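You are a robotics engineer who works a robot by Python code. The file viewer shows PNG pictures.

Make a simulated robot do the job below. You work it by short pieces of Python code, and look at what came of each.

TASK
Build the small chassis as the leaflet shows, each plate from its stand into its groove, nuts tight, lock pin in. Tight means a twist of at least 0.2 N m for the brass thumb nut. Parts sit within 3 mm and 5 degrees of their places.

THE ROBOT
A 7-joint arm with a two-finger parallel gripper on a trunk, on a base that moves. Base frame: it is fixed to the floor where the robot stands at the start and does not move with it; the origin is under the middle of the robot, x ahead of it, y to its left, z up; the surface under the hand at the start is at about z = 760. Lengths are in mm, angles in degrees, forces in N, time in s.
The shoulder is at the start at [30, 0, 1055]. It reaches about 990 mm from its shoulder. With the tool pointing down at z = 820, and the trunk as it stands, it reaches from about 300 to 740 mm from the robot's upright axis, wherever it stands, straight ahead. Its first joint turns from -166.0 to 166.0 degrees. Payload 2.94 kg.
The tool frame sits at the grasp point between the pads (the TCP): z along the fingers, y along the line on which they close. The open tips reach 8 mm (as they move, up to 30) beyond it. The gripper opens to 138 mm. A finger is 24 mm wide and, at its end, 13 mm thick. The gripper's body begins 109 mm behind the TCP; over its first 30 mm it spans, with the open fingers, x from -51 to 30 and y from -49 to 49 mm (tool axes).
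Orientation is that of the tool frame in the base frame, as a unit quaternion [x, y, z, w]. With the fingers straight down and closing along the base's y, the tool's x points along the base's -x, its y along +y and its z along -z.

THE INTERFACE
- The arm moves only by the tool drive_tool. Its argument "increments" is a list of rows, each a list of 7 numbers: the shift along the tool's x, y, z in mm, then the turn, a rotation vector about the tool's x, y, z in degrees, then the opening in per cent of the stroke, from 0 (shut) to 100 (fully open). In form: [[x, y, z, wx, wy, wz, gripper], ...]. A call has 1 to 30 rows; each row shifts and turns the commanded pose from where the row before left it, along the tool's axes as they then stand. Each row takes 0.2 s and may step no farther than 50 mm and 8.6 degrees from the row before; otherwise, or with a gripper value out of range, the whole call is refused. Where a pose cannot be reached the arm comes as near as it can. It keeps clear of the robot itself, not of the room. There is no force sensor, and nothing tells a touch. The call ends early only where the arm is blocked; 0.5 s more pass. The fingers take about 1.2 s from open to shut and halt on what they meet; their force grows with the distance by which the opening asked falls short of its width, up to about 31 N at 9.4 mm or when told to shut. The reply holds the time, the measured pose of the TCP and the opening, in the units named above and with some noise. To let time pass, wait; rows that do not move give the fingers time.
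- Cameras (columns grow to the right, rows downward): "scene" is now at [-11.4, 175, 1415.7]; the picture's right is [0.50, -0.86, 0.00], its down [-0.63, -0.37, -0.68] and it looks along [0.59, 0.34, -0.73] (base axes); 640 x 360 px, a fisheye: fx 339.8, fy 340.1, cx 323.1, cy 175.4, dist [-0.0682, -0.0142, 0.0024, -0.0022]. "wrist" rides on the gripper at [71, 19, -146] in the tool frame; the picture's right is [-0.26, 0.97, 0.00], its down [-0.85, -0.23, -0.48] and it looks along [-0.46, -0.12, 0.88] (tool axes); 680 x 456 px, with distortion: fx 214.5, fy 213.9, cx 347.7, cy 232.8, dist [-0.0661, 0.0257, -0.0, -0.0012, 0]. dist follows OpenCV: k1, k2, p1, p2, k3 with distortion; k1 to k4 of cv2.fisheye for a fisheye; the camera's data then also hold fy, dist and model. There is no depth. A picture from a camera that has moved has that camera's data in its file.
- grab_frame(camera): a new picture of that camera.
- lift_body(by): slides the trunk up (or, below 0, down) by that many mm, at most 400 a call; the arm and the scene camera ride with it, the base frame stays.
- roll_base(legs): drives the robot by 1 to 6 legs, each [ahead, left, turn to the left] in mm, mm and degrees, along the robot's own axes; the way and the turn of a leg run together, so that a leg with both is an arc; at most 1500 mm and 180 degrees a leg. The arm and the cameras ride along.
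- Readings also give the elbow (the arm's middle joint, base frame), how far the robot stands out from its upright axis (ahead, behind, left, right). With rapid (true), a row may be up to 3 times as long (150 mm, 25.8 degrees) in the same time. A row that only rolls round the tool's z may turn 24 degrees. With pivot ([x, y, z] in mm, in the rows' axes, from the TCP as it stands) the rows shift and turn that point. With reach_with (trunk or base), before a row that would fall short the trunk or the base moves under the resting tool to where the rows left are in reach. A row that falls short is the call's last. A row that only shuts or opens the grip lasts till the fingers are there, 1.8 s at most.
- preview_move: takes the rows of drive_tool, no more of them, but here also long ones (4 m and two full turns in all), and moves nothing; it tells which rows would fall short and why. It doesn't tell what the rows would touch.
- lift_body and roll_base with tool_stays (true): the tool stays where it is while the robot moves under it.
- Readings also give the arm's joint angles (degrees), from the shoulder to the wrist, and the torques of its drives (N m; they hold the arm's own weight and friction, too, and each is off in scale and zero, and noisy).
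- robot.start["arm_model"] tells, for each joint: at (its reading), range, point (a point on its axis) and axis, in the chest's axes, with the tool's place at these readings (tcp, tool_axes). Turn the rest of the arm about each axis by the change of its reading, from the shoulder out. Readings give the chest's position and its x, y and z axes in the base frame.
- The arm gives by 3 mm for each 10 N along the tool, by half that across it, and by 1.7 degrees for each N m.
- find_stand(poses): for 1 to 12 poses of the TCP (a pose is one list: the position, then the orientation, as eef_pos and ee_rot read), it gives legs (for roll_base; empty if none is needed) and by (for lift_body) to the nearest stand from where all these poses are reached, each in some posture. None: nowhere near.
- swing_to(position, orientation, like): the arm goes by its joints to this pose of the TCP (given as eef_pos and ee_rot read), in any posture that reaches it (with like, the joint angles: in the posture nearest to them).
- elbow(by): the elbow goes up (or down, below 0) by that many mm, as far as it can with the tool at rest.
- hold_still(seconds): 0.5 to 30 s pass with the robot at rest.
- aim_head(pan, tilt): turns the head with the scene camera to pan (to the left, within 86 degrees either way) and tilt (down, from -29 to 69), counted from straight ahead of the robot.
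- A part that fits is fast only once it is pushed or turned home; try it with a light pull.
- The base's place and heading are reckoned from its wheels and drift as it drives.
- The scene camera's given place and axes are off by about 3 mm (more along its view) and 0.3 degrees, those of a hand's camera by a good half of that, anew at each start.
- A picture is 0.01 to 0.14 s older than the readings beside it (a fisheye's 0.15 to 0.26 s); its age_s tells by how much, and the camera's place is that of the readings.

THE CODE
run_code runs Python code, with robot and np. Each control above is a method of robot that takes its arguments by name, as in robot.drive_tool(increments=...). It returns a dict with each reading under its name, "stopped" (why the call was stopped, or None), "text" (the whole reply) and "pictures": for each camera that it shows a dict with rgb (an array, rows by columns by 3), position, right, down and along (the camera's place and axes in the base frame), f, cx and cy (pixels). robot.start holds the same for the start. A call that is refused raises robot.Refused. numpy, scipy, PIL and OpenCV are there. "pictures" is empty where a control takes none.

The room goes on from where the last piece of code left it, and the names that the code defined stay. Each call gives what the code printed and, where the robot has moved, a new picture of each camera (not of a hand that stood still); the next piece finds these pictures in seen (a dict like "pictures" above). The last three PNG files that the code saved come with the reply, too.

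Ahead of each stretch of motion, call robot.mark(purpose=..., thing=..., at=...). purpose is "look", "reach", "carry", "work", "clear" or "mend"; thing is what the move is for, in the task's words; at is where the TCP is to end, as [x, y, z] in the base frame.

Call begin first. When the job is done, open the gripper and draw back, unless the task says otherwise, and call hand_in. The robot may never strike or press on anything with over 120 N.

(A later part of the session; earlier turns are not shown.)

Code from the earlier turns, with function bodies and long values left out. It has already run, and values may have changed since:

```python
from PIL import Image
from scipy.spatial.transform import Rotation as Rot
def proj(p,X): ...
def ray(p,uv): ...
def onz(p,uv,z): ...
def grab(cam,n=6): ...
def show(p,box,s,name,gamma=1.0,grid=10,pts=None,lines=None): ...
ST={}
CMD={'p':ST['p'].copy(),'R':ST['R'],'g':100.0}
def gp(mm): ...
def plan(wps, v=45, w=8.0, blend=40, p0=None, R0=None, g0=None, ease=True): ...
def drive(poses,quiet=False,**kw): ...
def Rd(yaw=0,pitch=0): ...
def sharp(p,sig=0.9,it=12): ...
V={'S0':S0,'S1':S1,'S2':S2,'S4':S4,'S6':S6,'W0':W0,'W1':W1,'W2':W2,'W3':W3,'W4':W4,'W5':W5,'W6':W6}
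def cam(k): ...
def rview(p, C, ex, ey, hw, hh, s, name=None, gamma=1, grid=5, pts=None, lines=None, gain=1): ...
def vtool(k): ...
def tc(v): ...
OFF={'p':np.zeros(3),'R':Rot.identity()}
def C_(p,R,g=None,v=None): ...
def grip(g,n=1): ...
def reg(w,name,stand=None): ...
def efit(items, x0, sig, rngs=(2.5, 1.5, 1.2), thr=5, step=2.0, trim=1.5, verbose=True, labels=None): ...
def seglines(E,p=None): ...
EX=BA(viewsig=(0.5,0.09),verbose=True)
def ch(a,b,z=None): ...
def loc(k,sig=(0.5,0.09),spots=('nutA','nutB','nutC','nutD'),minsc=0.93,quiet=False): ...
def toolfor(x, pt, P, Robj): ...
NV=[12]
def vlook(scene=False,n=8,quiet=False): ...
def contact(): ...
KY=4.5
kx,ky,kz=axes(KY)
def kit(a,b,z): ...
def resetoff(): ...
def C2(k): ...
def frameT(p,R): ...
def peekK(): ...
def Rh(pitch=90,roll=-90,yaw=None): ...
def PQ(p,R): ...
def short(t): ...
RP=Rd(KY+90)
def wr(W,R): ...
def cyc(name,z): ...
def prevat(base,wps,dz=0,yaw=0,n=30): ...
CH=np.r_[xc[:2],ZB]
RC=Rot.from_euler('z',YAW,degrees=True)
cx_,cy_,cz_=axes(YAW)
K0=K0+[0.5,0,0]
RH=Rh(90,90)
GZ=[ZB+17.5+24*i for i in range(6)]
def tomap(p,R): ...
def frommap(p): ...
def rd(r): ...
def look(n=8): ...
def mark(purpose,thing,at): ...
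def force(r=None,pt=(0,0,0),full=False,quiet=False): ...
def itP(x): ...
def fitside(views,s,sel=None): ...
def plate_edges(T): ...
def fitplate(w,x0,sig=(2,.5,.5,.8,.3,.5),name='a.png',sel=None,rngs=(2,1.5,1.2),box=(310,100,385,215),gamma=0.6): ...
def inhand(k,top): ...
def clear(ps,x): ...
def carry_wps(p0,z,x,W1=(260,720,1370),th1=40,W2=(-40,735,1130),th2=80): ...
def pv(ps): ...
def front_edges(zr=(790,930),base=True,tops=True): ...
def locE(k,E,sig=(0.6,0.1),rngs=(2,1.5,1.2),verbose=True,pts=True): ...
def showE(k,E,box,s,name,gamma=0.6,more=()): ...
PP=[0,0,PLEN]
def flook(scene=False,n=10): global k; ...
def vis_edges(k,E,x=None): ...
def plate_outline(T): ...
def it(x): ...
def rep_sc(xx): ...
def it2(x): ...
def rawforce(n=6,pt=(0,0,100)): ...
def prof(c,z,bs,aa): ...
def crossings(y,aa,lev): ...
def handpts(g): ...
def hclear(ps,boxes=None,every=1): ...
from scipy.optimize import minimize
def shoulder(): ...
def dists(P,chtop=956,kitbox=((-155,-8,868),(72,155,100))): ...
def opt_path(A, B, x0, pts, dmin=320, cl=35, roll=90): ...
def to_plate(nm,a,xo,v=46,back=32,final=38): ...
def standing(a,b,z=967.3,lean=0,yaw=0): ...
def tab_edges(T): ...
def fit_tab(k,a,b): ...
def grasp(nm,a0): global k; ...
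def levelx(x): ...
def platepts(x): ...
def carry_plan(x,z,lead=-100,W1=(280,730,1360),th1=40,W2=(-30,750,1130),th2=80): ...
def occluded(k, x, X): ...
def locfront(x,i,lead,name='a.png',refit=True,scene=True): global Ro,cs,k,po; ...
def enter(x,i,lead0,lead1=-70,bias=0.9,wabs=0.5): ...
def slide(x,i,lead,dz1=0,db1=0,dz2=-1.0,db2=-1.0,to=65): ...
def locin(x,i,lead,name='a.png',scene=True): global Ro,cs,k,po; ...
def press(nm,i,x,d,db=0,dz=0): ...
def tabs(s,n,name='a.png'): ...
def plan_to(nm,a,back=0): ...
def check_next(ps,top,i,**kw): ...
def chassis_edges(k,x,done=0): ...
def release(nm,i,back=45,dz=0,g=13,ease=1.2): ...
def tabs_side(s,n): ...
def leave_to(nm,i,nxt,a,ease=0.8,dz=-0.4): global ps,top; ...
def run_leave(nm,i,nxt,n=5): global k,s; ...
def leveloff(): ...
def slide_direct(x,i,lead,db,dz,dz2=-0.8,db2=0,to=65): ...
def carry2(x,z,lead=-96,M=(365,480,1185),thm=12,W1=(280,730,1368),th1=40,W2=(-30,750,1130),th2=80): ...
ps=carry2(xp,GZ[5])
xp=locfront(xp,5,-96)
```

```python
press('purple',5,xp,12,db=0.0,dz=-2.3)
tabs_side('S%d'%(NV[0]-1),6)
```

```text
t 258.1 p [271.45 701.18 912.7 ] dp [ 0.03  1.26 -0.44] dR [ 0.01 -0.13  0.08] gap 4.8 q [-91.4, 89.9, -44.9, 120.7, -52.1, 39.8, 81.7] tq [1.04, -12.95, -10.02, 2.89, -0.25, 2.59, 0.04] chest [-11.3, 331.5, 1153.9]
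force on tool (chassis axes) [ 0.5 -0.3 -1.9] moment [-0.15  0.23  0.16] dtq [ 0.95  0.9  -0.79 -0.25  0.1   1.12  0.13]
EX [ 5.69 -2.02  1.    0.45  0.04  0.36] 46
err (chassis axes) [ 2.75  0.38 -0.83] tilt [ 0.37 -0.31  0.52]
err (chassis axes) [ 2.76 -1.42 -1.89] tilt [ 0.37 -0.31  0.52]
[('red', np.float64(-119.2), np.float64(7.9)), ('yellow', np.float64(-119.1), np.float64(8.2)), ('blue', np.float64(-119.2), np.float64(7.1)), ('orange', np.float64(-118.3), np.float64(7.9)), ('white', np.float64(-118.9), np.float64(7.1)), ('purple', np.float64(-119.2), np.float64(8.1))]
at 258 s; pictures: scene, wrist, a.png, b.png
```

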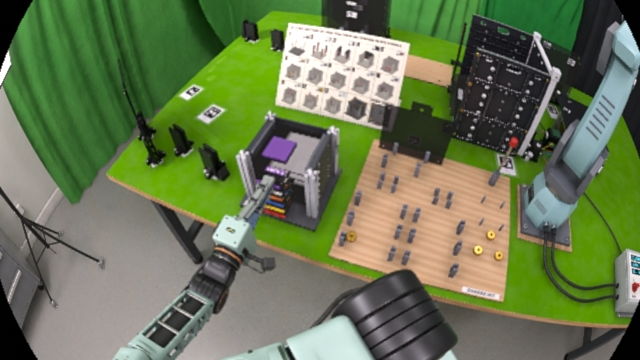

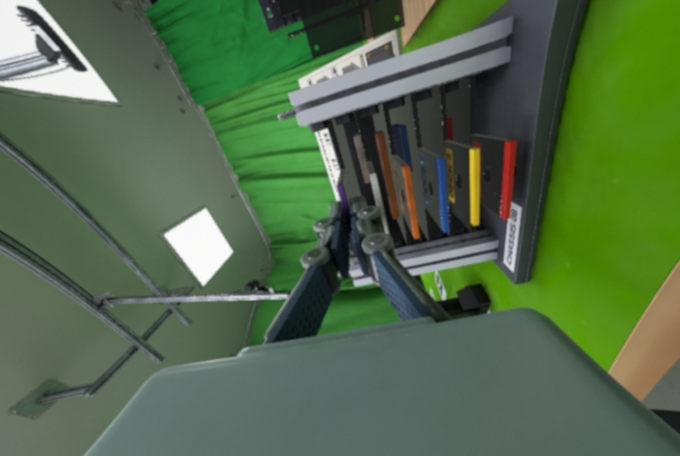

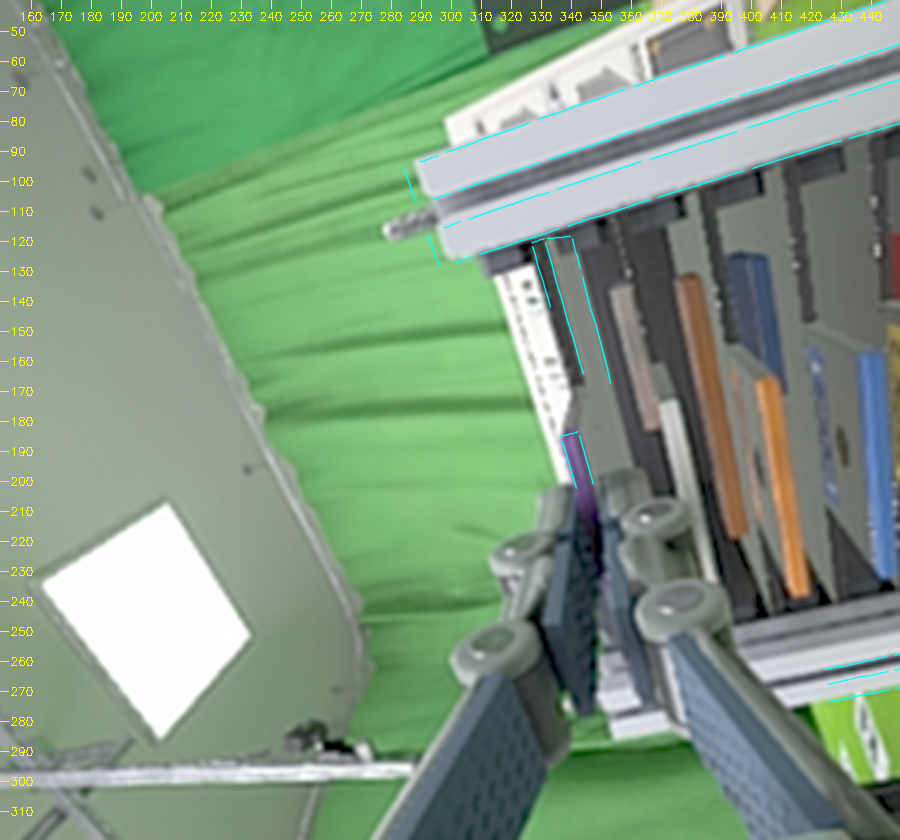

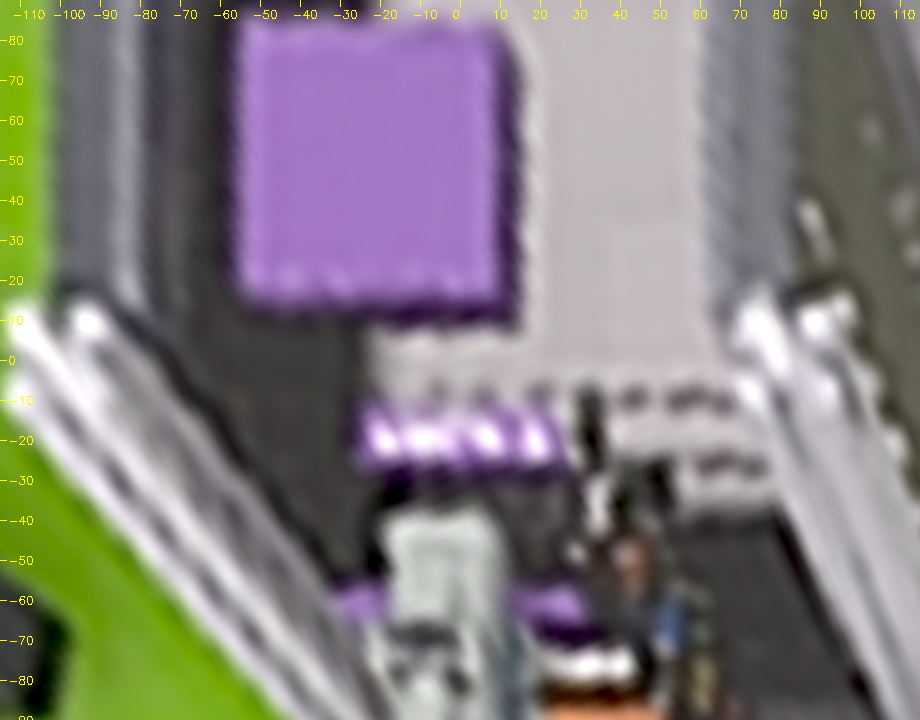

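```python
cands=[]
X=kit(135,40,870)
for n in V:
    c=cam(n); v=X-c['position']; d=np.linalg.norm(v); uv=proj(c,X)
    if int(n[1:])>=55 and v@c['along']>0.3*d and 40<uv[0]<c['f32'].shape[1]-40 and 40<uv[1]<330: cands.append((round(abs(v@kx)/d/d*c['f'],3),n,round(d),uv.round()))
cands.sort(key=lambda t:-t[0]); print(cands[:24])
```

```text
[(np.float64(0.423), 'W73', 353, array([176., 211.])), (np.float64(0.413), 'W94', 401, array([133., 221.])), (np.float64(0.393), 'W80', 452, array([ 93., 233.])), (np.float64(0.369), 'W93', 423, array([156., 211.])), (np.float64(0.363), 'W72', 381, array([190., 199.])), (np.float64(0.357), 'W79', 473, array([123., 221.])), (np.float64(0.334), 'W58', 444, array([204., 306.])), (np.float64(0.331), 'W100', 491, array([172., 311.])), (np.float64(0.322), 'W87', 402, array([236., 296.])), (np.float64(0.306), 'W99', 510, array([186., 295.])), (np.float64(0.288), 'W86', 430, array([244., 283.])), (np.float64(0.274), 'W56', 489, array([226., 275.])), (np.float64(0.273), 'W57', 490, array([227., 275.])), (np.float64(0.262), 'S60', 987, array([413., 130.])), (np.float64(0.262), 'S61', 987, array([413., 130.])), (np.float64(0.262), 'S62', 987, array([413., 130.])), (np.float64(0.262), 'S72', 987, array([413., 130.])), (np.float64(0.262), 'S74', 986, array([413., 130.])), (np.float64(0.262), 'S75', 986, array([413., 130.])), (np.float64(0.262), 'S77', 987, array([413., 130.])), (np.float64(0.262), 'S95', 986, array([413., 130.])), (np.float64(0.262), 'S96', 986, array([413., 130.])), (np.float64(0.262), 'S97', 986, array([413., 130.])), (np.float64(0.262), 'S98', 987, array([413., 130.]))]
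at 258 s; pictures: none, as the robot has not moved
```

```python
LV=['W73','W94','W100','W87']
ims=[rview(sharp(cam(n),.9,8),kit(135,35,870),-ky,cz_,125,125,3.2,None,0.55,20) for n in LV]
Image.fromarray(np.vstack([np.hstack(ims[:2]),np.hstack(ims[2:])])).save('a.png')
```

```text
at 258 s; pictures: a.png
```

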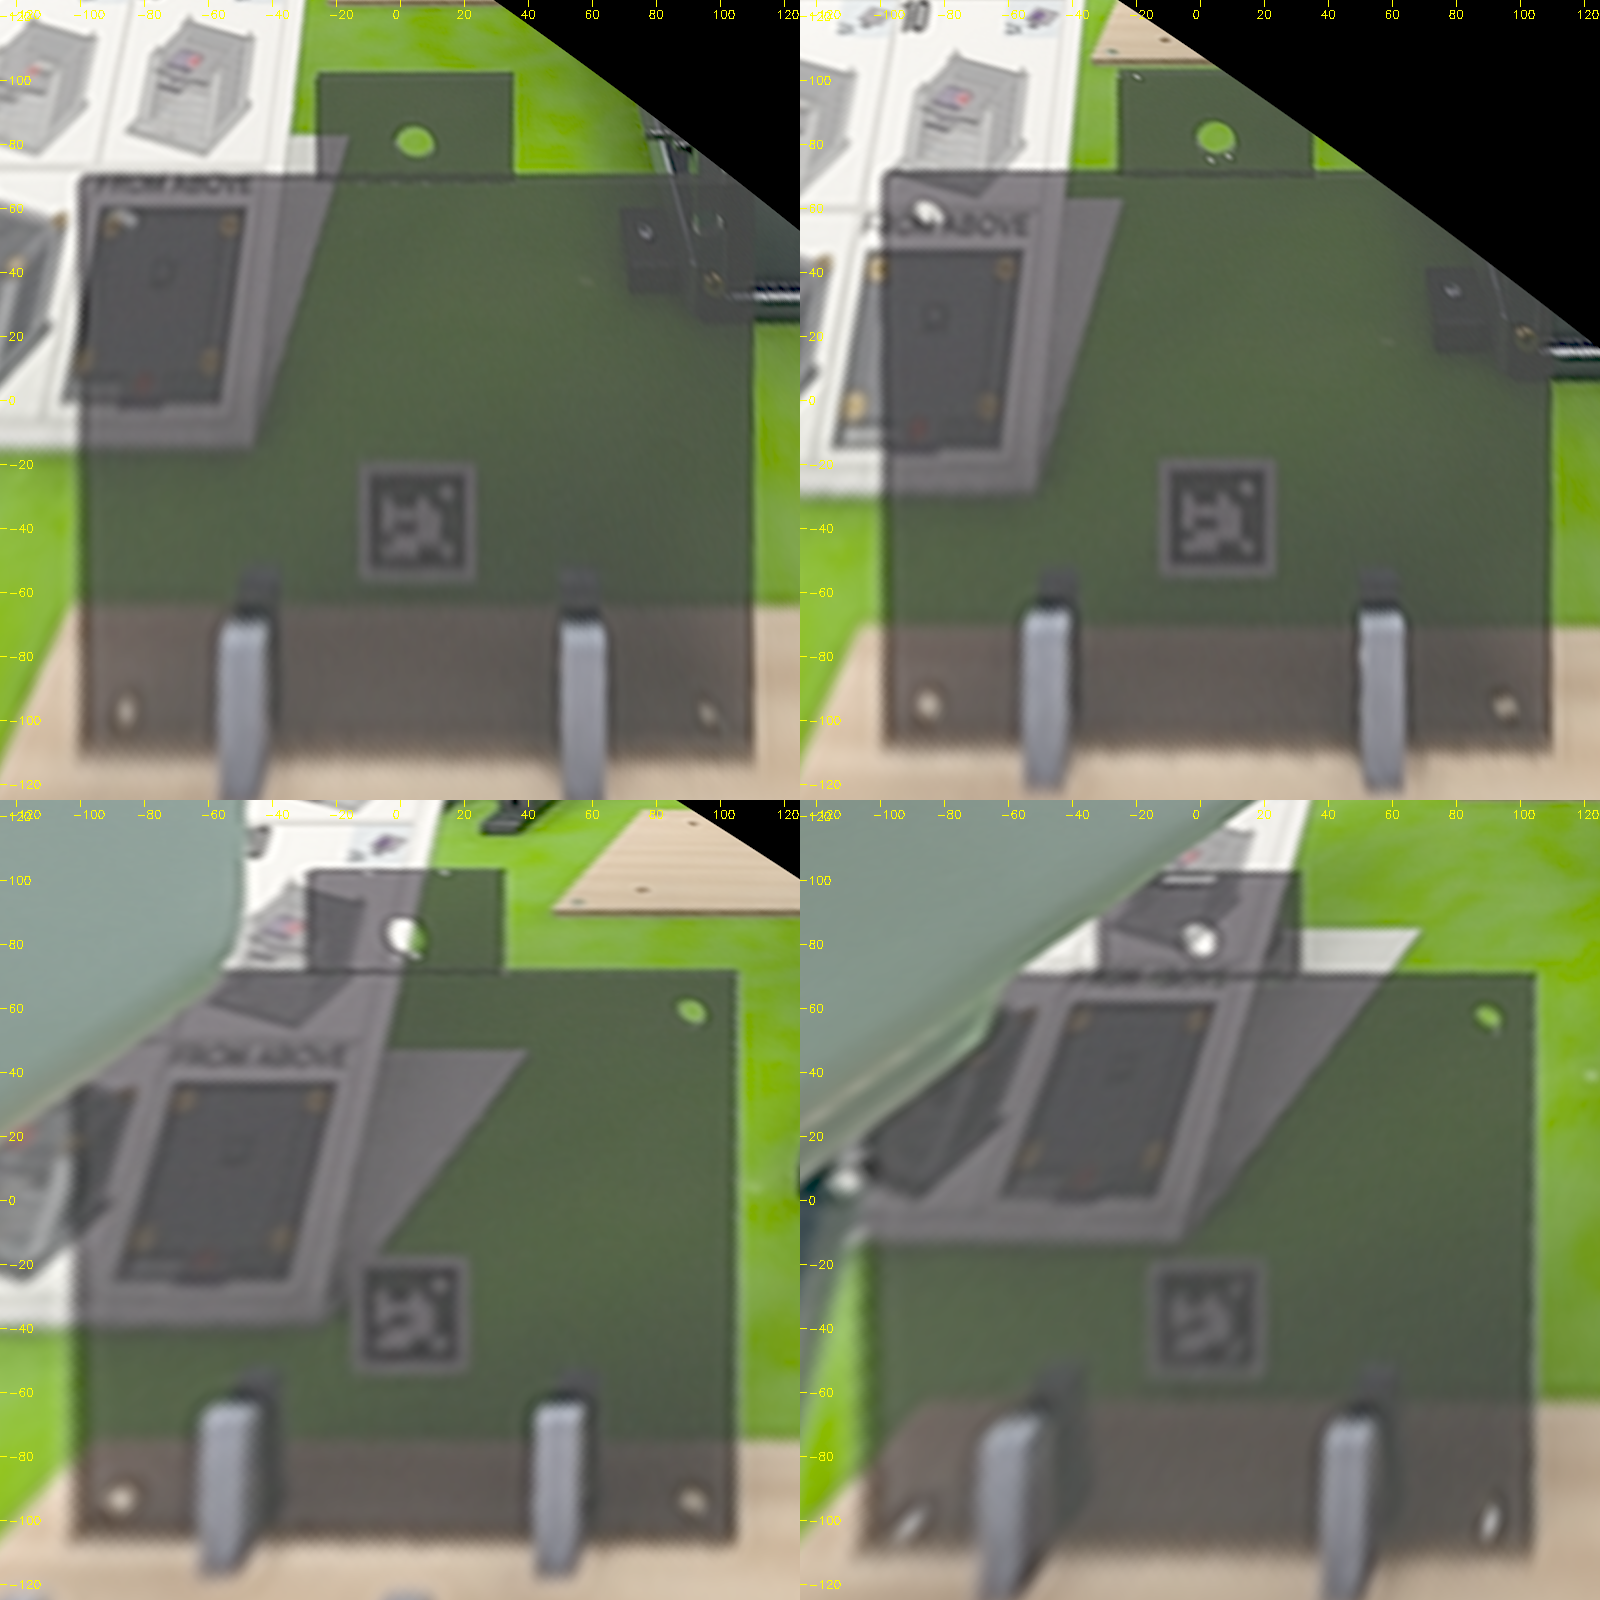

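```python
LV=['W73','W94','W100','W87','W80','W93','W72','W99']
CV={n:C2(n) for n in LV}
def lidframe(x): return frameT(kit(x[0],x[1],x[2]),Rot.from_rotvec(ky*x[3],degrees=True)*Rd(KY+90+x[4]))
def lid_items(x):
    T=lidframe(x); hw,sh,L,tw=x[5:9]; out=[]
    for n in LV:
        c=CV[n]; o=c['position']; bcam=(o-K0)@ky
        yr=-2 if bcam<x[1]-hw else 2; yl=2; yt=-2
        E=[(T(-tw+2,-2,0),T(tw-2,-2,0)),(T(-tw,2,3),T(-tw,2,sh-3)),(T(tw,-2 if bcam<x[1]-tw else 2,3),T(tw,-2 if bcam<x[1]-tw else 2,sh-3)),(T(hw,yr,sh+50),T(hw,yr,L-10)),(T(-hw,2,sh+90),T(-hw,2,L-10)),(T(-35,2,L),T(35,2,L)),(T(-hw+3,-2,sh),T(-tw-5,-2,sh)),(T(tw+5,-2,sh),T(hw-3,-2,sh))]
        for j,(A,B) in enumerate(E):
            uv=proj(c,np.array([A,B]))
            if (uv[:,0]<6).any() or (uv[:,1]>345-(uv[:,0]-240)*0.13).any(): continue
            if j==7 and n in ('W73','W94','W80','W93','W72'): continue
            out.append((c,A,B))
    return out
xl=efit(lid_items,[129,34,975,0,0,101.5,31,205,30],[5,4,3,1.5,1,2,2,3,1.5],rngs=(4,2.5,1.5,1.2))
T=lidframe(xl); hw,sh,L,tw=xl[5:9]
outl=[[T(-tw,0,0),T(tw,0,0),T(tw,0,sh),T(hw,0,sh),T(hw,0,L),T(-hw,0,L),T(-hw,0,sh),T(-tw,0,sh),T(-tw,0,0)]]
ims=[rview(sharp(cam(n),.9,8),T(0,0,100),T(1,0,0)-T(0,0,0),T(0,0,0)-T(0,0,1),115,115,3.5,None,0.55,20,lines=outl) for n in LV[:4]]
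Image.fromarray(np.vstack([np.hstack(ims[:2]),np.hstack(ims[2:])])).save('a.png')
```

```text
fit [126.68  29.3  975.92  -0.19  -0.37 101.25  30.77 204.26  29.62] +- [0.16 0.03 0.11 0.07 0.05 0.07 0.08 0.3  0.03]
  edge res [0.7, 0.0, 0.0, 0.3, 0.1, -0.0, -0.1, -0.1, 0.2, -0.1, -0.1, 0.2, -0.0, -0.3, 0.2, 0.2, 0.3, 0.3, -0.4, 0.3, 0.5, 0.8, -0.3, -0.4, -0.3, -0.1, 0.0, 0.0, 0.3, -0.1, -0.3, -0.4, -0.2, -0.0, -0.2, -0.1, 0.0, 0.0, -0.4, 0.2, 0.3, -0.1, -0.2, 0.2, 0.2, 0.0]
at 258 s; pictures: a.png
```

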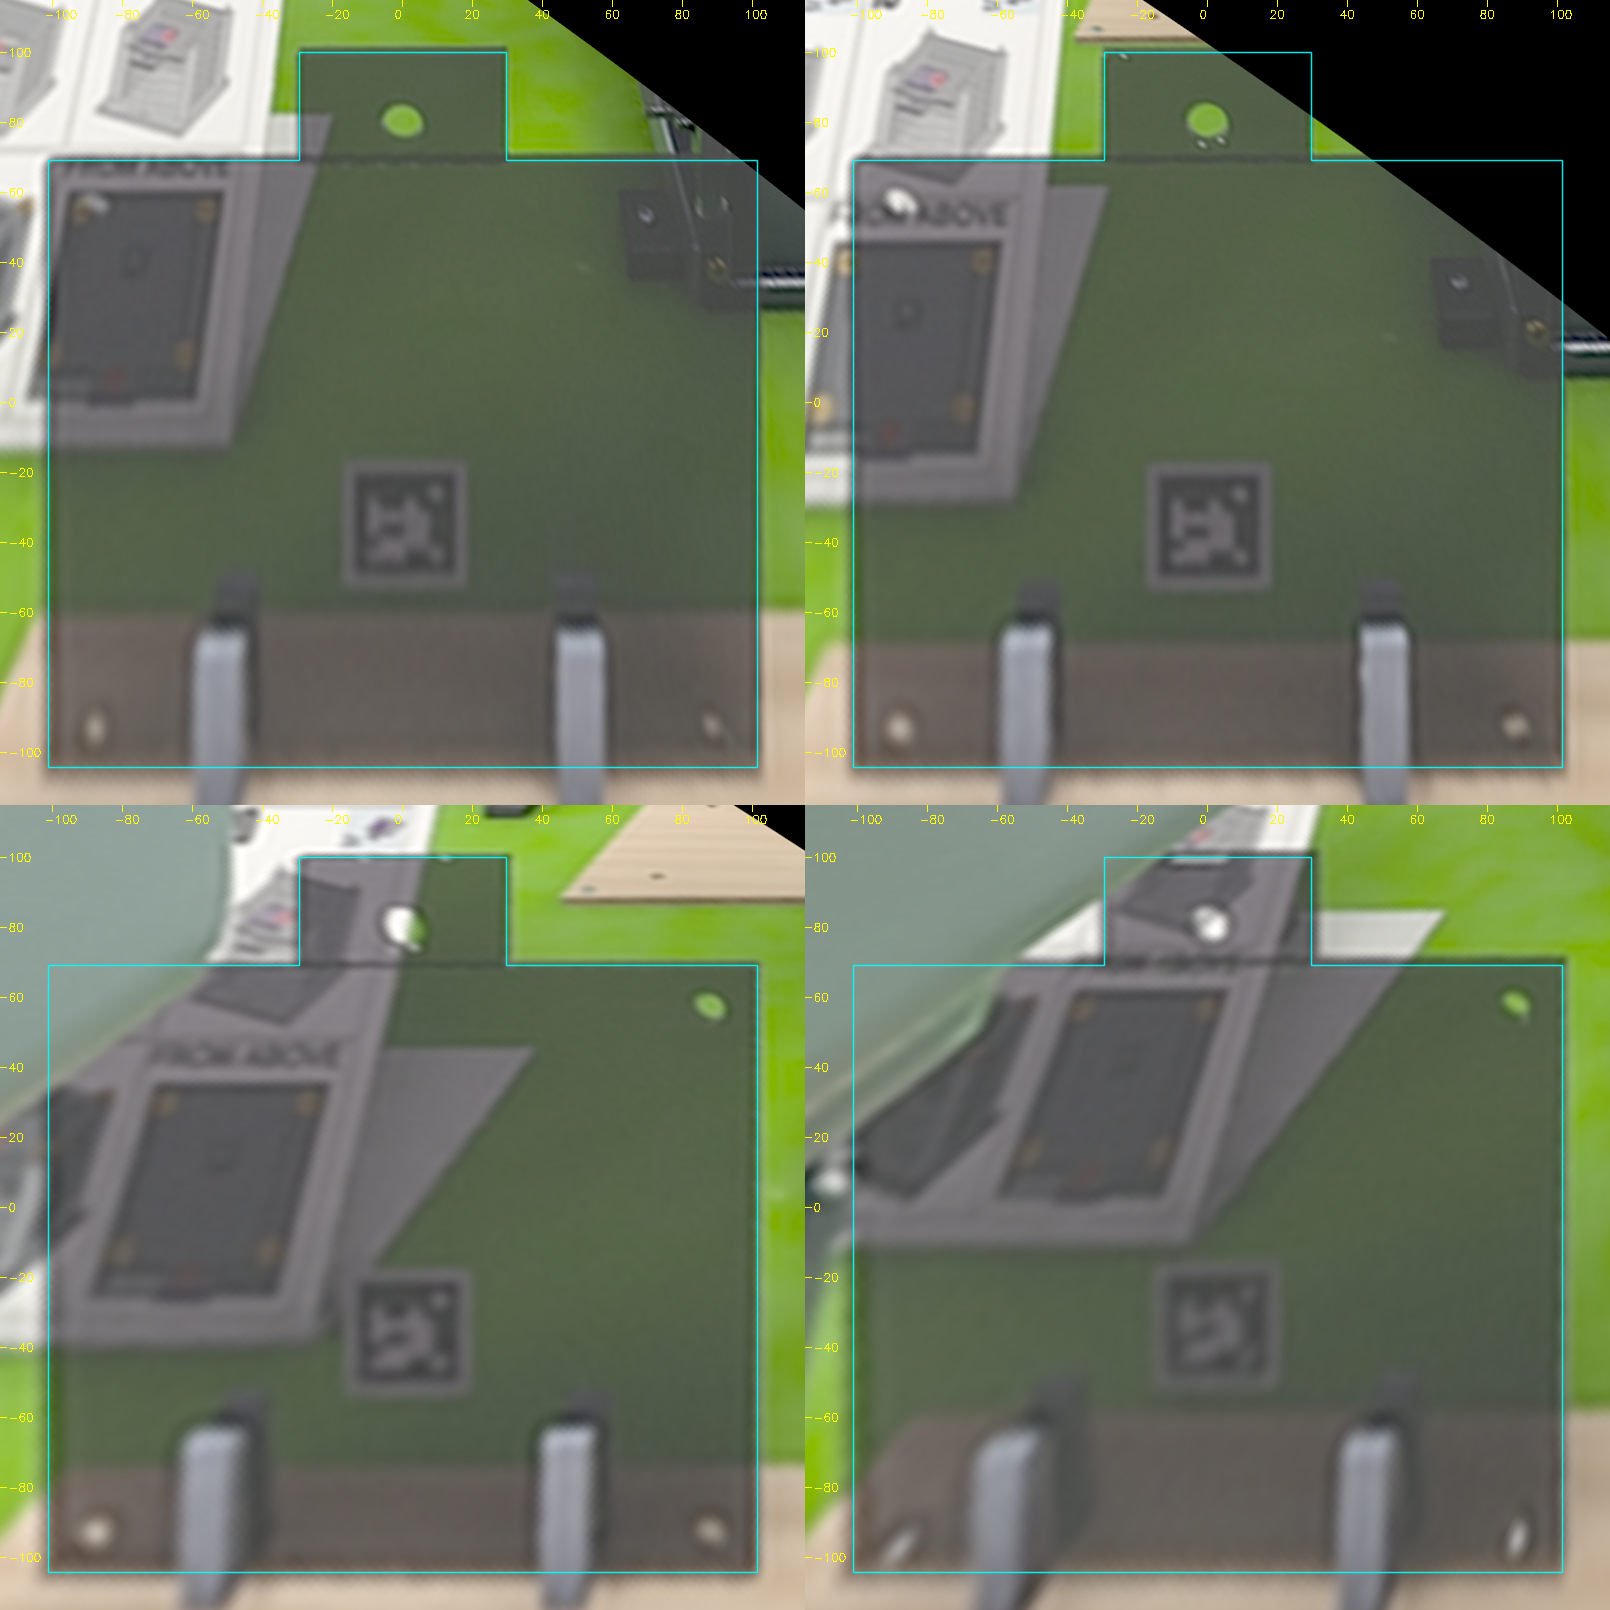

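```python
LID=dict(hw=101.3,sh=30.8,L=205.5,h1=42.5,h2=192.5,pin=19.5)
OBST=[('ch',np.array([-19,0,(956+763)/2]),np.array([106,100,(956-763)/2])),('kit',np.array([127,29,873]),np.array([6,102,103])),('map',np.array([645,166,870.]),np.array([14,14,108])),('map',np.array([850,700,900.]),np.array([150,260,170])),('map',np.array([750,-50,1000.]),np.array([140,100,250])),('kit',np.array([-40,-40,785]),np.array([220,260,28]))]
def sdist(P,use):
    out=[]
    for j in use:
        f,m,h=OBST[j]
        if f=='ch': c=RC.inv().apply(P-CH); c[:,2]=P[:,2]
        elif f=='kit': c=np.c_[(P-K0)@kx,(P-K0)@ky,P[:,2]]
        else: c=P
        d=np.abs(c-m)-h; out.append((np.linalg.norm(np.maximum(d,0),axis=1)+np.minimum(d.max(1),0)).min())
    return np.array(out)
def opt_path2(A,B,x0,pts,use,dmin=320,dmax=690,cl=35,roll=90,endcl=15):
    S=shoulder(); n=len(x0)//4+1
    def cost(x):
        K=np.vstack([np.r_[A[0],A[1]],x.reshape(-1,4),np.r_[B[0],B[1]]]); t=np.linspace(0,n,6*n+1); Z=np.stack([np.interp(t,range(n+1),K[:,j]) for j in range(4)],1)
        d=np.diff(K,axis=0); c=np.sqrt((d[:,:3]**2).sum(1)/46**2+(d[:,3]/7.5)**2).sum()
        for z,tt in list(zip(Z,t))[1:-1]:
            R=Rh(z[3],roll); D=np.linalg.norm(z[:3]-R.apply([0,0,272])-S); c+=(max(0,dmin-D)**2+max(0,D-dmax)**2)*0.01
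            need=min(cl,endcl+60*min(tt,n-tt)); c+=(np.maximum(0,need-sdist(z[:3]+R.apply(pts),use))**2).sum()*0.05
        return c+0.01*((d[:,:3]**2).sum(1)/46**2).sum()
    s=minimize(cost,np.array(x0,float),method='BFGS',options=dict(maxiter=60,eps=0.05)); return s.x,s.fun
def showclear(ps,pts,use):
    for p,R,g in ps: print(p.round(),round(np.degrees(np.arccos(-R.apply([0,0,1])[2]))),sdist(p+R.apply(pts),use).round())
R=CMD['R']; p0=CMD['p']+RC.apply([-0.3,0,-0.2]); resetoff(); OFF['p']=np.array([-1,0,-0.5])
top=kit(126.7,29.3,981); A=(p0-46*cx_,90); B=(top+[0,0,68],0)
xo,f=opt_path2(A,B,[220,700,985,68,380,610,1035,35],handpts(gp(18)),[0,1,2,3]); print(xo,f)
wps=[(A[0],None,gp(13),20),(xo[:3],Rh(xo[3],90),gp(18)),(xo[4:7],Rh(xo[7],90),gp(18)),C_(top+[0,0,68],RP,gp(18)),C_(top+[0,0,38],RP,gp(18),25)]
ps=[(p0,R,0),(p0,R,gp(13))]+plan(wps,v=46,w=7.5,blend=[8,40,50,22],p0=p0,g0=gp(13)); print(len(ps),pv(ps)); showclear(ps,handpts(gp(18)),[0,1,2,3])
```

```text
[ 188.68  726.77 1007.12   73.33  391.84  643.07 1053.65   41.22] 19.510978858365995
21 OK
[271. 700. 913.] 92 [-23. 365. 608. 400.]
[271. 700. 913.] 92 [-23. 365. 608. 400.]
[261. 699. 913.] 92 [-13. 374. 613. 410.]
[241. 698. 913.] 92 [  7. 392. 623. 430.]
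[222. 699. 920.] 90 [ 26. 410. 635. 449.]
[207. 711. 959.] 83 [ 40. 428. 653. 463.]
[199. 720. 994.] 75 [ 56. 439. 666. 470.]
[ 220.  714. 1014.] 68 [ 48. 417. 648. 447.]
[ 261.  697. 1024.] 62 [ 36. 372. 611. 405.]
[ 303.  680. 1033.] 55 [ 44. 329. 574. 362.]
[ 344.  663. 1043.] 49 [ 53. 286. 540. 321.]
[ 385.  643. 1050.] 42 [ 60. 244. 505. 281.]
[ 422.  618. 1053.] 36 [ 63. 202. 463. 244.]
[ 458.  590. 1053.] 31 [ 64. 161. 420. 209.]
[ 494.  561. 1052.] 25 [ 77. 124. 379. 175.]
[ 529.  532. 1051.] 19 [ 99.  94. 341. 140.]
[ 565.  504. 1051.] 13 [132.  69. 307. 106.]
[ 601.  475. 1050.] 7 [170.  53. 279.  68.]
[ 636.  447. 1049.] 2 [210.  46. 257.  32.]
[ 647.  438. 1032.] 0 [218.  28. 238.  22.]
[ 647.  438. 1020.] 0 [216.  16. 228.  22.]
at 258 s; pictures: scene, wrist
```

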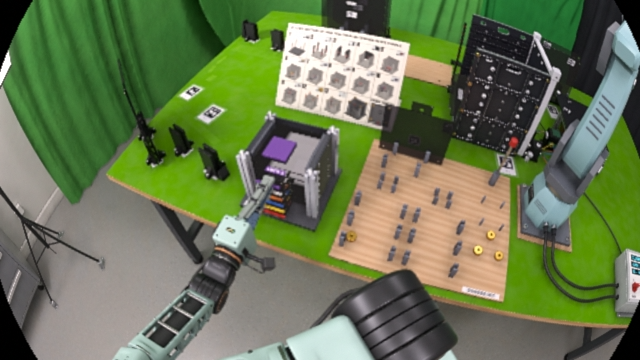

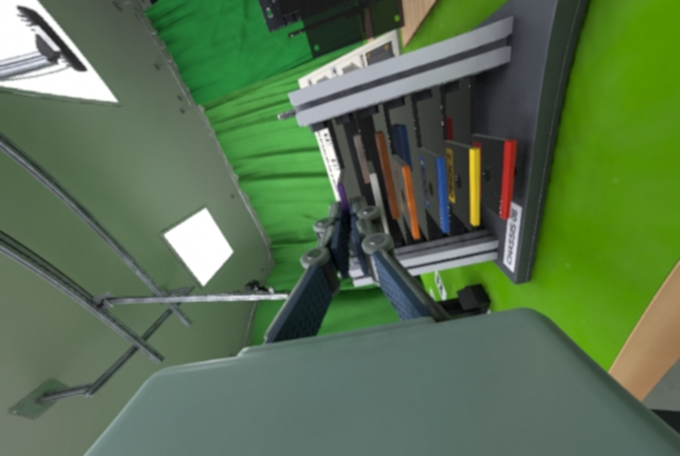

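```python
c=cam('S%d'%(NV[0]-1))
bl=onz(c,np.array([276,105.]),764); br=onz(c,np.array([397,131.]),764); print(bl,br)
u=(br-bl)/np.linalg.norm(br-bl)
for base,uv in [(bl,(289,23)),(br,(410,43))]:
    v=ray(c,np.array(uv,float)); t=((base-c['position'])@u)/(v@u); print(c['position']+t*v)
def lidpts(x): return np.array([np.array(x[:3])+[a,0,b] for a in np.linspace(-101,101,7) for b in np.linspace(31,205,6)])
xl0=np.array([0,0.36,5.1,-2.0,0,0]); LC=[0,0,117.5]
pe,Re=toolfor(xl0,LC,ch(0,0,975),RH); print(pe)
ptsL=np.vstack([handpts(gp(4)),lidpts(xl0)])
A=(top+[0,0,58],0); B=(pe+[0,0,14],90)
xo2,f=opt_path2(A,B,[520,480,1130,25,370,650,1100,65],ptsL,[0,2,3,5],cl=35,endcl=18); print(xo2,f)
```

```text
[699.56 940.07 764.  ] [746.92 507.24 764.  ]
[ 857.45  957.35 1021.43]
[ 581.54  489.14 1176.92]
[279.17 700.91 975.18]
[ 535.82  535.   1103.49   24.35  397.59  668.72 1092.8    58.01] 16.948711061370524
at 258 s; pictures: none, as the robot has not moved
```

```python
OBST[3]=('map',np.array([880,720,900.]),np.array([150,240,140]))
mark('clear','purple plate',ps[4][0]); drive(ps[:5],quiet=True)
s='S%d'%NV[0]; NV[0]+=1; reg(grab('scene',8),s); loc(s,quiet=True); tabs_side(s,6)
mark('reach','lid',top); drive(ps[5:])
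k=vlook(True,quiet=False); s='S%d'%(NV[0]-1)
def lid_tab_edges(T): 
    hw,sh=LID['hw'],LID['sh']
    return [(T(-29,-2,0),T(29,-2,0)),(T(-29,2,0),T(29,2,0)),(T(29.7,-2,0),T(29.7,2,0)),(T(36,-2,sh),T(hw-1,-2,sh)),(T(36,2,sh),T(hw-1,2,sh)),(T(hw,-2,sh),T(hw,2,sh))]
showE(k,lid_tab_edges(lidframe(xl)),(280,60,420,270),5,'b.png'); tabs(s,6)
```

```text
[('red', np.float64(-119.1), np.float64(8.0)), ('yellow', np.float64(-119.1), np.float64(8.4)), ('blue', np.float64(-118.8), np.float64(7.0)), ('orange', np.float64(-118.3), np.float64(7.7)), ('white', np.float64(-118.7), np.float64(7.7)), ('purple', np.float64(-118.3), np.float64(7.6))]
t 263.4 p [ 644.93  440.34 1017.5 ] dp [-2.18  2.59 -2.  ] dR [-0.33  0.15  0.15] gap 18.1 q [32.6, 51.3, -20.0, 57.3, 16.0, 73.9, -94.6] tq [-0.24, -23.46, -2.73, -7.36, -0.11, -0.01, 0.01] chest [-10.0, 332.3, 1156.8]
loc W105 [-0.2   0.25  0.07  0.04  0.02  0.05] {'L5': [0.0, 0.0]}
vis tool [ 644.71  439.58 1017.11] off [-2.41  1.83 -2.39] [-0.05  0.17  0.17]
[('red', np.float64(-118.8), np.float64(9.1)), ('yellow', np.float64(-119.4), np.float64(7.9)), ('blue', np.float64(-119.3), np.float64(7.0)), ('orange', np.float64(-118.9), np.float64(7.8)), ('white', np.float64(-118.9), np.float64(7.3)), ('purple', np.float64(-118.8), np.float64(7.7))]
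at 263 s; pictures: scene, wrist, b.png, a.png
```

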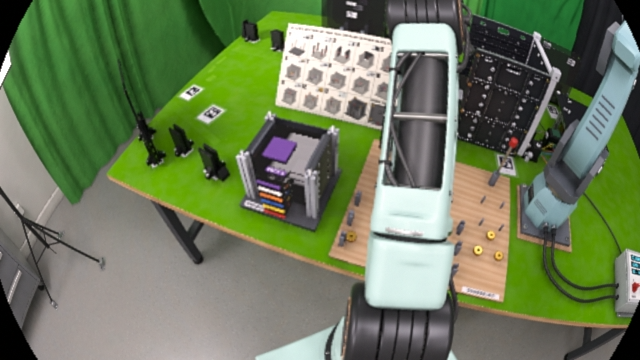

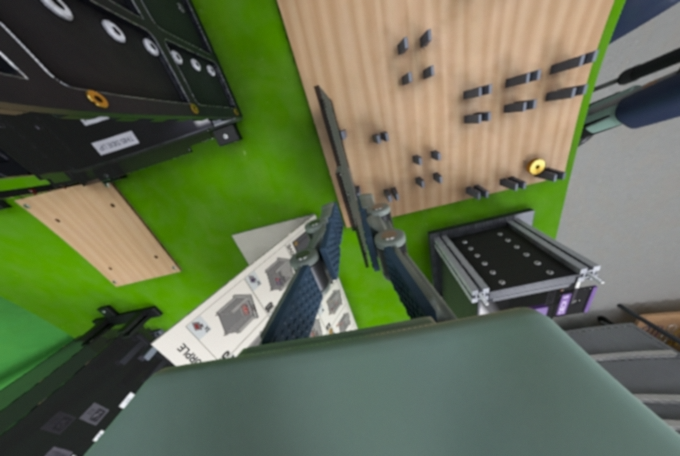

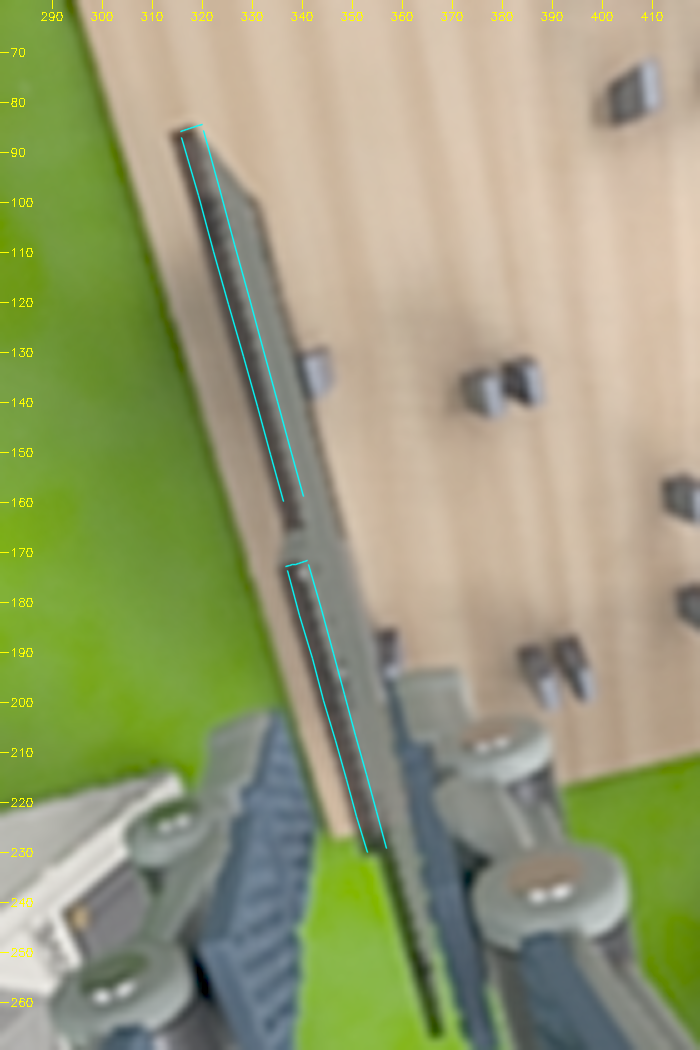

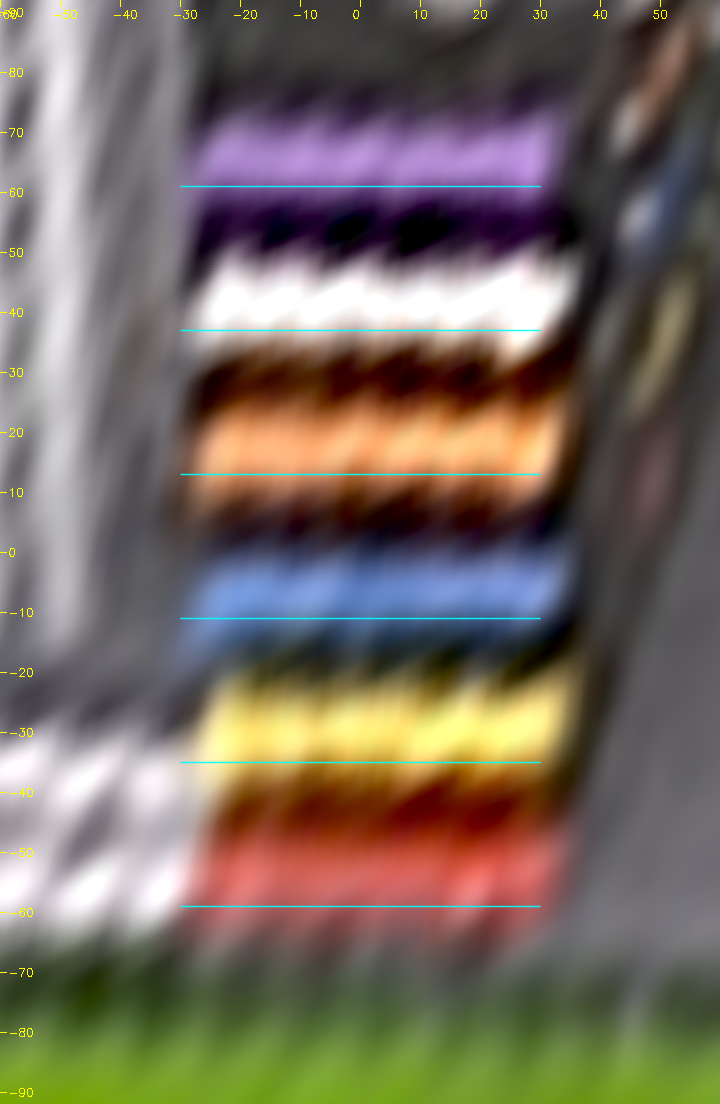

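```python
c=C2(k)
xt=efit(lambda x:[(c,A,B) for A,B in lid_tab_edges(lidframe(x))],xl[:5]+[0.6,0,0,0,0],(2,1.5,0.3,0.4,0.4),rngs=(2,1.5,1.2),trim=1.0)
top=kit(xt[0],xt[1],981.3); RL=Rd(KY+90+0.5*xt[4])
mark('reach','lid',top)
drive(plan([C_(top,RL,gp(14),18)])+[C_(top,RL,0)],quiet=True); grip(0); contact(); force()
k=vlook(False,quiet=False); p,R=vtool(k)
x0=np.r_[R.inv().apply(kit(xt[0],xt[1],975.9)-p),(R.inv()*Rd(KY+90+xt[4])).as_rotvec(degrees=True)]; x0[1]=0.3; print(x0)
def lid_edges(T):
    hw,sh,L=LID['hw'],LID['sh'],LID['L']
    return [(T(16,-2,0),T(29,-2,0)),(T(16,2,0),T(29,2,0)),(T(29.7,-2,0),T(29.7,2,0)),(T(36,-2,sh),T(hw-1,-2,sh)),(T(36,2,sh),T(hw-1,2,sh)),(T(hw,-2,sh),T(hw,2,sh)),(T(hw,2,sh+5),T(hw,2,L-10)),(T(40,2,L),T(0,2,L)),(T(hw-1,2,L),T(65,2,L))]
def fitlid(w,x0,sig=(2,.5,.5,.8,.3,.5),name='a.png',rngs=(2,1.5,1.2),box=(300,60,385,215),sel=None):
    p=tc(w); p['cache']=w.setdefault('cache',{})
    def it_(x):
        E=lid_edges(frameT(x[:3],Rot.from_rotvec(x[3:6],degrees=True))); return [(p,)+E[i] for i in (sel or range(len(E)))]
    x=efit(it_,x0,sig,rngs=rngs,trim=1.0); show(sharp(w,.9,8),box,7,name,0.6,10,lines=seglines(it_(x))); return x
xL=fitlid(V[k],x0); kL0=k
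```

```text
fit [127.87  29.03 975.85  -0.22  -0.05] +- [0.07 0.17 0.29 0.26 0.12]
  edge res [0.0, -0.0, 0.3, -0.0, -0.0, -0.1]
t 265.4 p [648.57 437.07 982.4 ] dp [-1.13  1.33 -1.29] dR [-0.04 -0.32 -0.14] gap 4.5 q [33.1, 53.1, -19.3, 59.9, 16.4, 69.0, -95.0] tq [-0.18, -22.79, -2.63, -7.28, 0.09, 0.01, -0.04] chest [-10.0, 332.2, 1156.8]
force on tool (chassis axes) [ 0.  -0.5  0.5] moment [-0.03 -0.01  0.  ] dtq [-0.27  0.4   0.32  0.1   0.16  0.04  0.  ]
loc W106 [0. 0. 0. 0. 0. 0.] {}
vis tool [646.73 436.25 981.5 ] off [-2.97  0.5  -2.2 ] [ 0.07 -0.25 -0.2 ]
[-1.27  0.3   5.6  -0.42  0.09 -0.34]
fit [-1.93  0.18  5.68 -0.52  0.02 -0.19] +- [0.19 0.09 0.44 0.03 0.14 0.07]
  edge res [0.1, 0.0, 0.2, 0.1, -0.1, -0.0, -0.0, 0.0, -0.0]
at 265 s; pictures: scene, wrist, a.png
```

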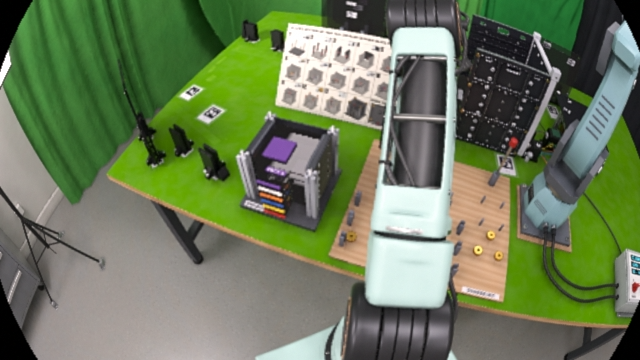

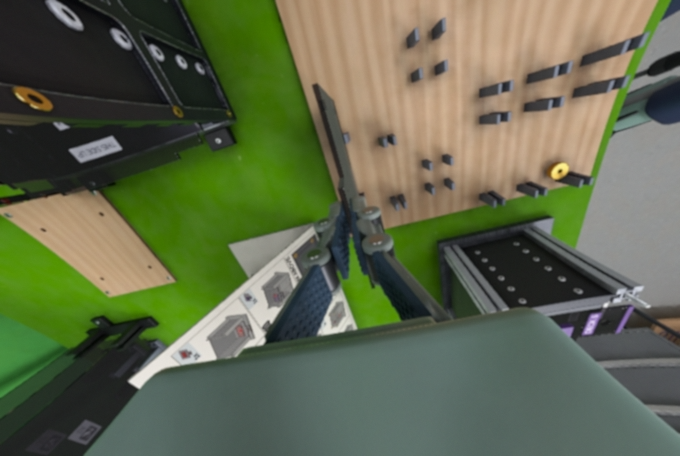

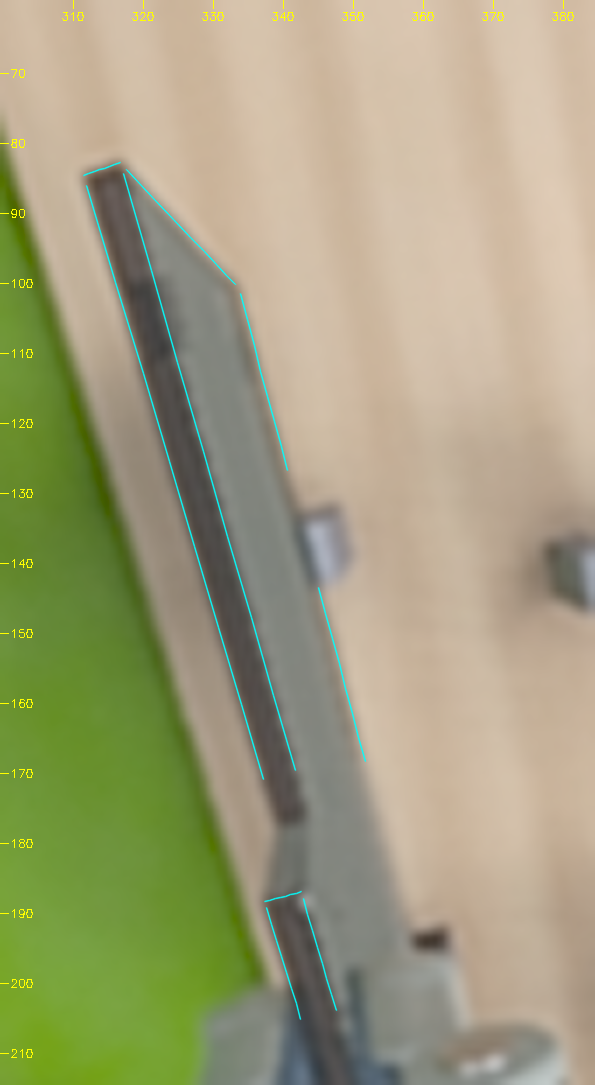

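```python
xL=np.array(xL); xL[3]=-1.7; xL[1]=0.25
OFF['p']=RC.apply([3.0,0.3,0.5]); OFF['R']=Rot.from_rotvec(RC.apply([-0.15,0.1,-0.1]),degrees=True)
pe,Re=toolfor(xL,LC,ch(0,0,972),RH); ptsL=np.vstack([handpts(gp(4)),lidpts(xL)]); p0=CMD['p'].copy()
A=(p0+[0,0,62],0); B=(pe+[0,0,22],90)
xo2,f=opt_path2(A,B,xo2,ptsL,[0,2,3,5],cl=38,endcl=22); print(xo2,f)
wps=[(p0+[0,0,45],None,0,24),(A[0],None,0,40),(xo2[:3],Rh(xo2[3],90),0),(xo2[4:7],Rh(xo2[7],90),0),C_(B[0],Re,0),C_(pe,Re,0,15)]
ps=plan(wps,v=44,w=7.0,blend=[3,12,50,50,12]); print(len(ps),pv(ps+[(ps[-1][0]-[0,0,35],ps[-1][1],0)])); showclear(ps,ptsL,[0,2,3,5])
```

```text
[ 526.36  573.01 1097.16   34.33  449.48  655.75 1094.89   52.95] 16.767413448669124
18 OK
[650. 436. 996.] 0 [166. 157.  64. -28.]
[ 650.  436. 1019.] 0 [166. 157.  64.  -4.]
[ 645.  441. 1048.] 1 [162. 162.  70.  24.]
[ 620.  469. 1058.] 8 [138. 191.  80.  37.]
[ 595.  497. 1068.] 15 [120. 220.  78.  52.]
[ 570.  524. 1079.] 22 [110. 249.  77.  71.]
[ 545.  552. 1089.] 29 [104. 279.  78.  92.]
[ 518.  582. 1095.] 36 [ 98. 310.  81. 112.]
[ 490.  612. 1096.] 43 [ 91. 342.  89. 129.]
[ 461.  640. 1093.] 50 [ 84. 372. 100. 145.]
[ 431.  658. 1083.] 57 [ 74. 393. 115. 155.]
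[ 401.  668. 1066.] 64 [ 60. 405. 133. 160.]
[ 370.  675. 1048.] 71 [ 47. 416. 155. 166.]
[ 338.  683. 1030.] 78 [ 42. 428. 179. 172.]
[ 307.  691. 1012.] 85 [ 32. 441. 206. 171.]
[279. 698. 994.] 92 [ 17. 456. 234. 152.]
[276. 698. 979.] 92 [  9. 457. 237. 141.]
[276. 698. 972.] 92 [  1. 457. 237. 135.]
at 265 s; pictures: scene, wrist
```

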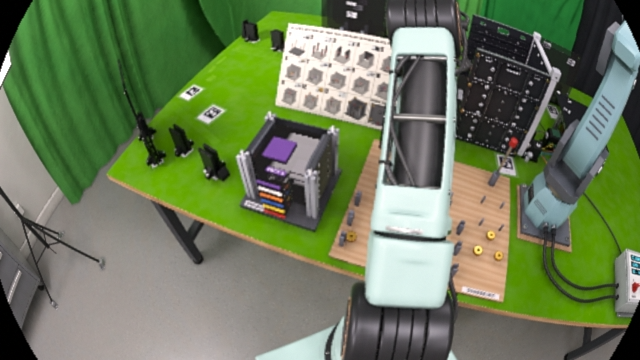

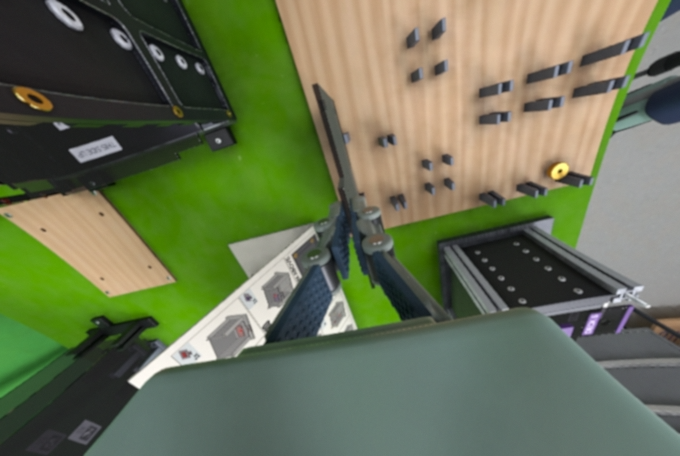

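```python
mark('carry','lid',ch(-123,0,940.4))
drive(ps); contact(); force(pt=(0,0,120))
k=flook(True); s='S%d'%(NV[0]-1); EX[k]=np.array([2.2,0.5,1.7,0.1,-.1,-.2])
xL=fitlid(V[k],xL,sig=(.3,.2,.2,.6,.15,.2),name='c.png',rngs=(3,2,1.2))
show(sharp(V[k],.9,8),(290,40,560,300),5,'a.png',0.6,20)
```

```text
t 269.7 p [275.79 698.   972.3 ] dp [ 0.02 -0.41  0.72] dR [-0.14  0.23 -0.25] gap 4.5 q [-105.3, 101.3, -61.3, 127.2, -15.1, 23.9, 44.5] tq [0.53, -10.57, -10.02, 4.33, -0.93, 1.59, -0.08] chest [-9.8, 332.4, 1156.5]
force on tool (chassis axes) [ 0.5  0.6 -0.6] moment [-0.07  0.04  0.15] dtq [ 0.44  1.11 -0.53  0.2   0.2   0.56  0.01]
fit [-1.63  0.03  5.63 -1.41  0.19  0.  ] +- [0.15 0.07 0.2  0.04 0.1  0.07]
  edge res [0.3, -0.1, 0.5, 0.1, -0.2, -0.0, 0.1, 0.0, 0.2]
at 270 s; pictures: scene, wrist, c.png, a.png
```

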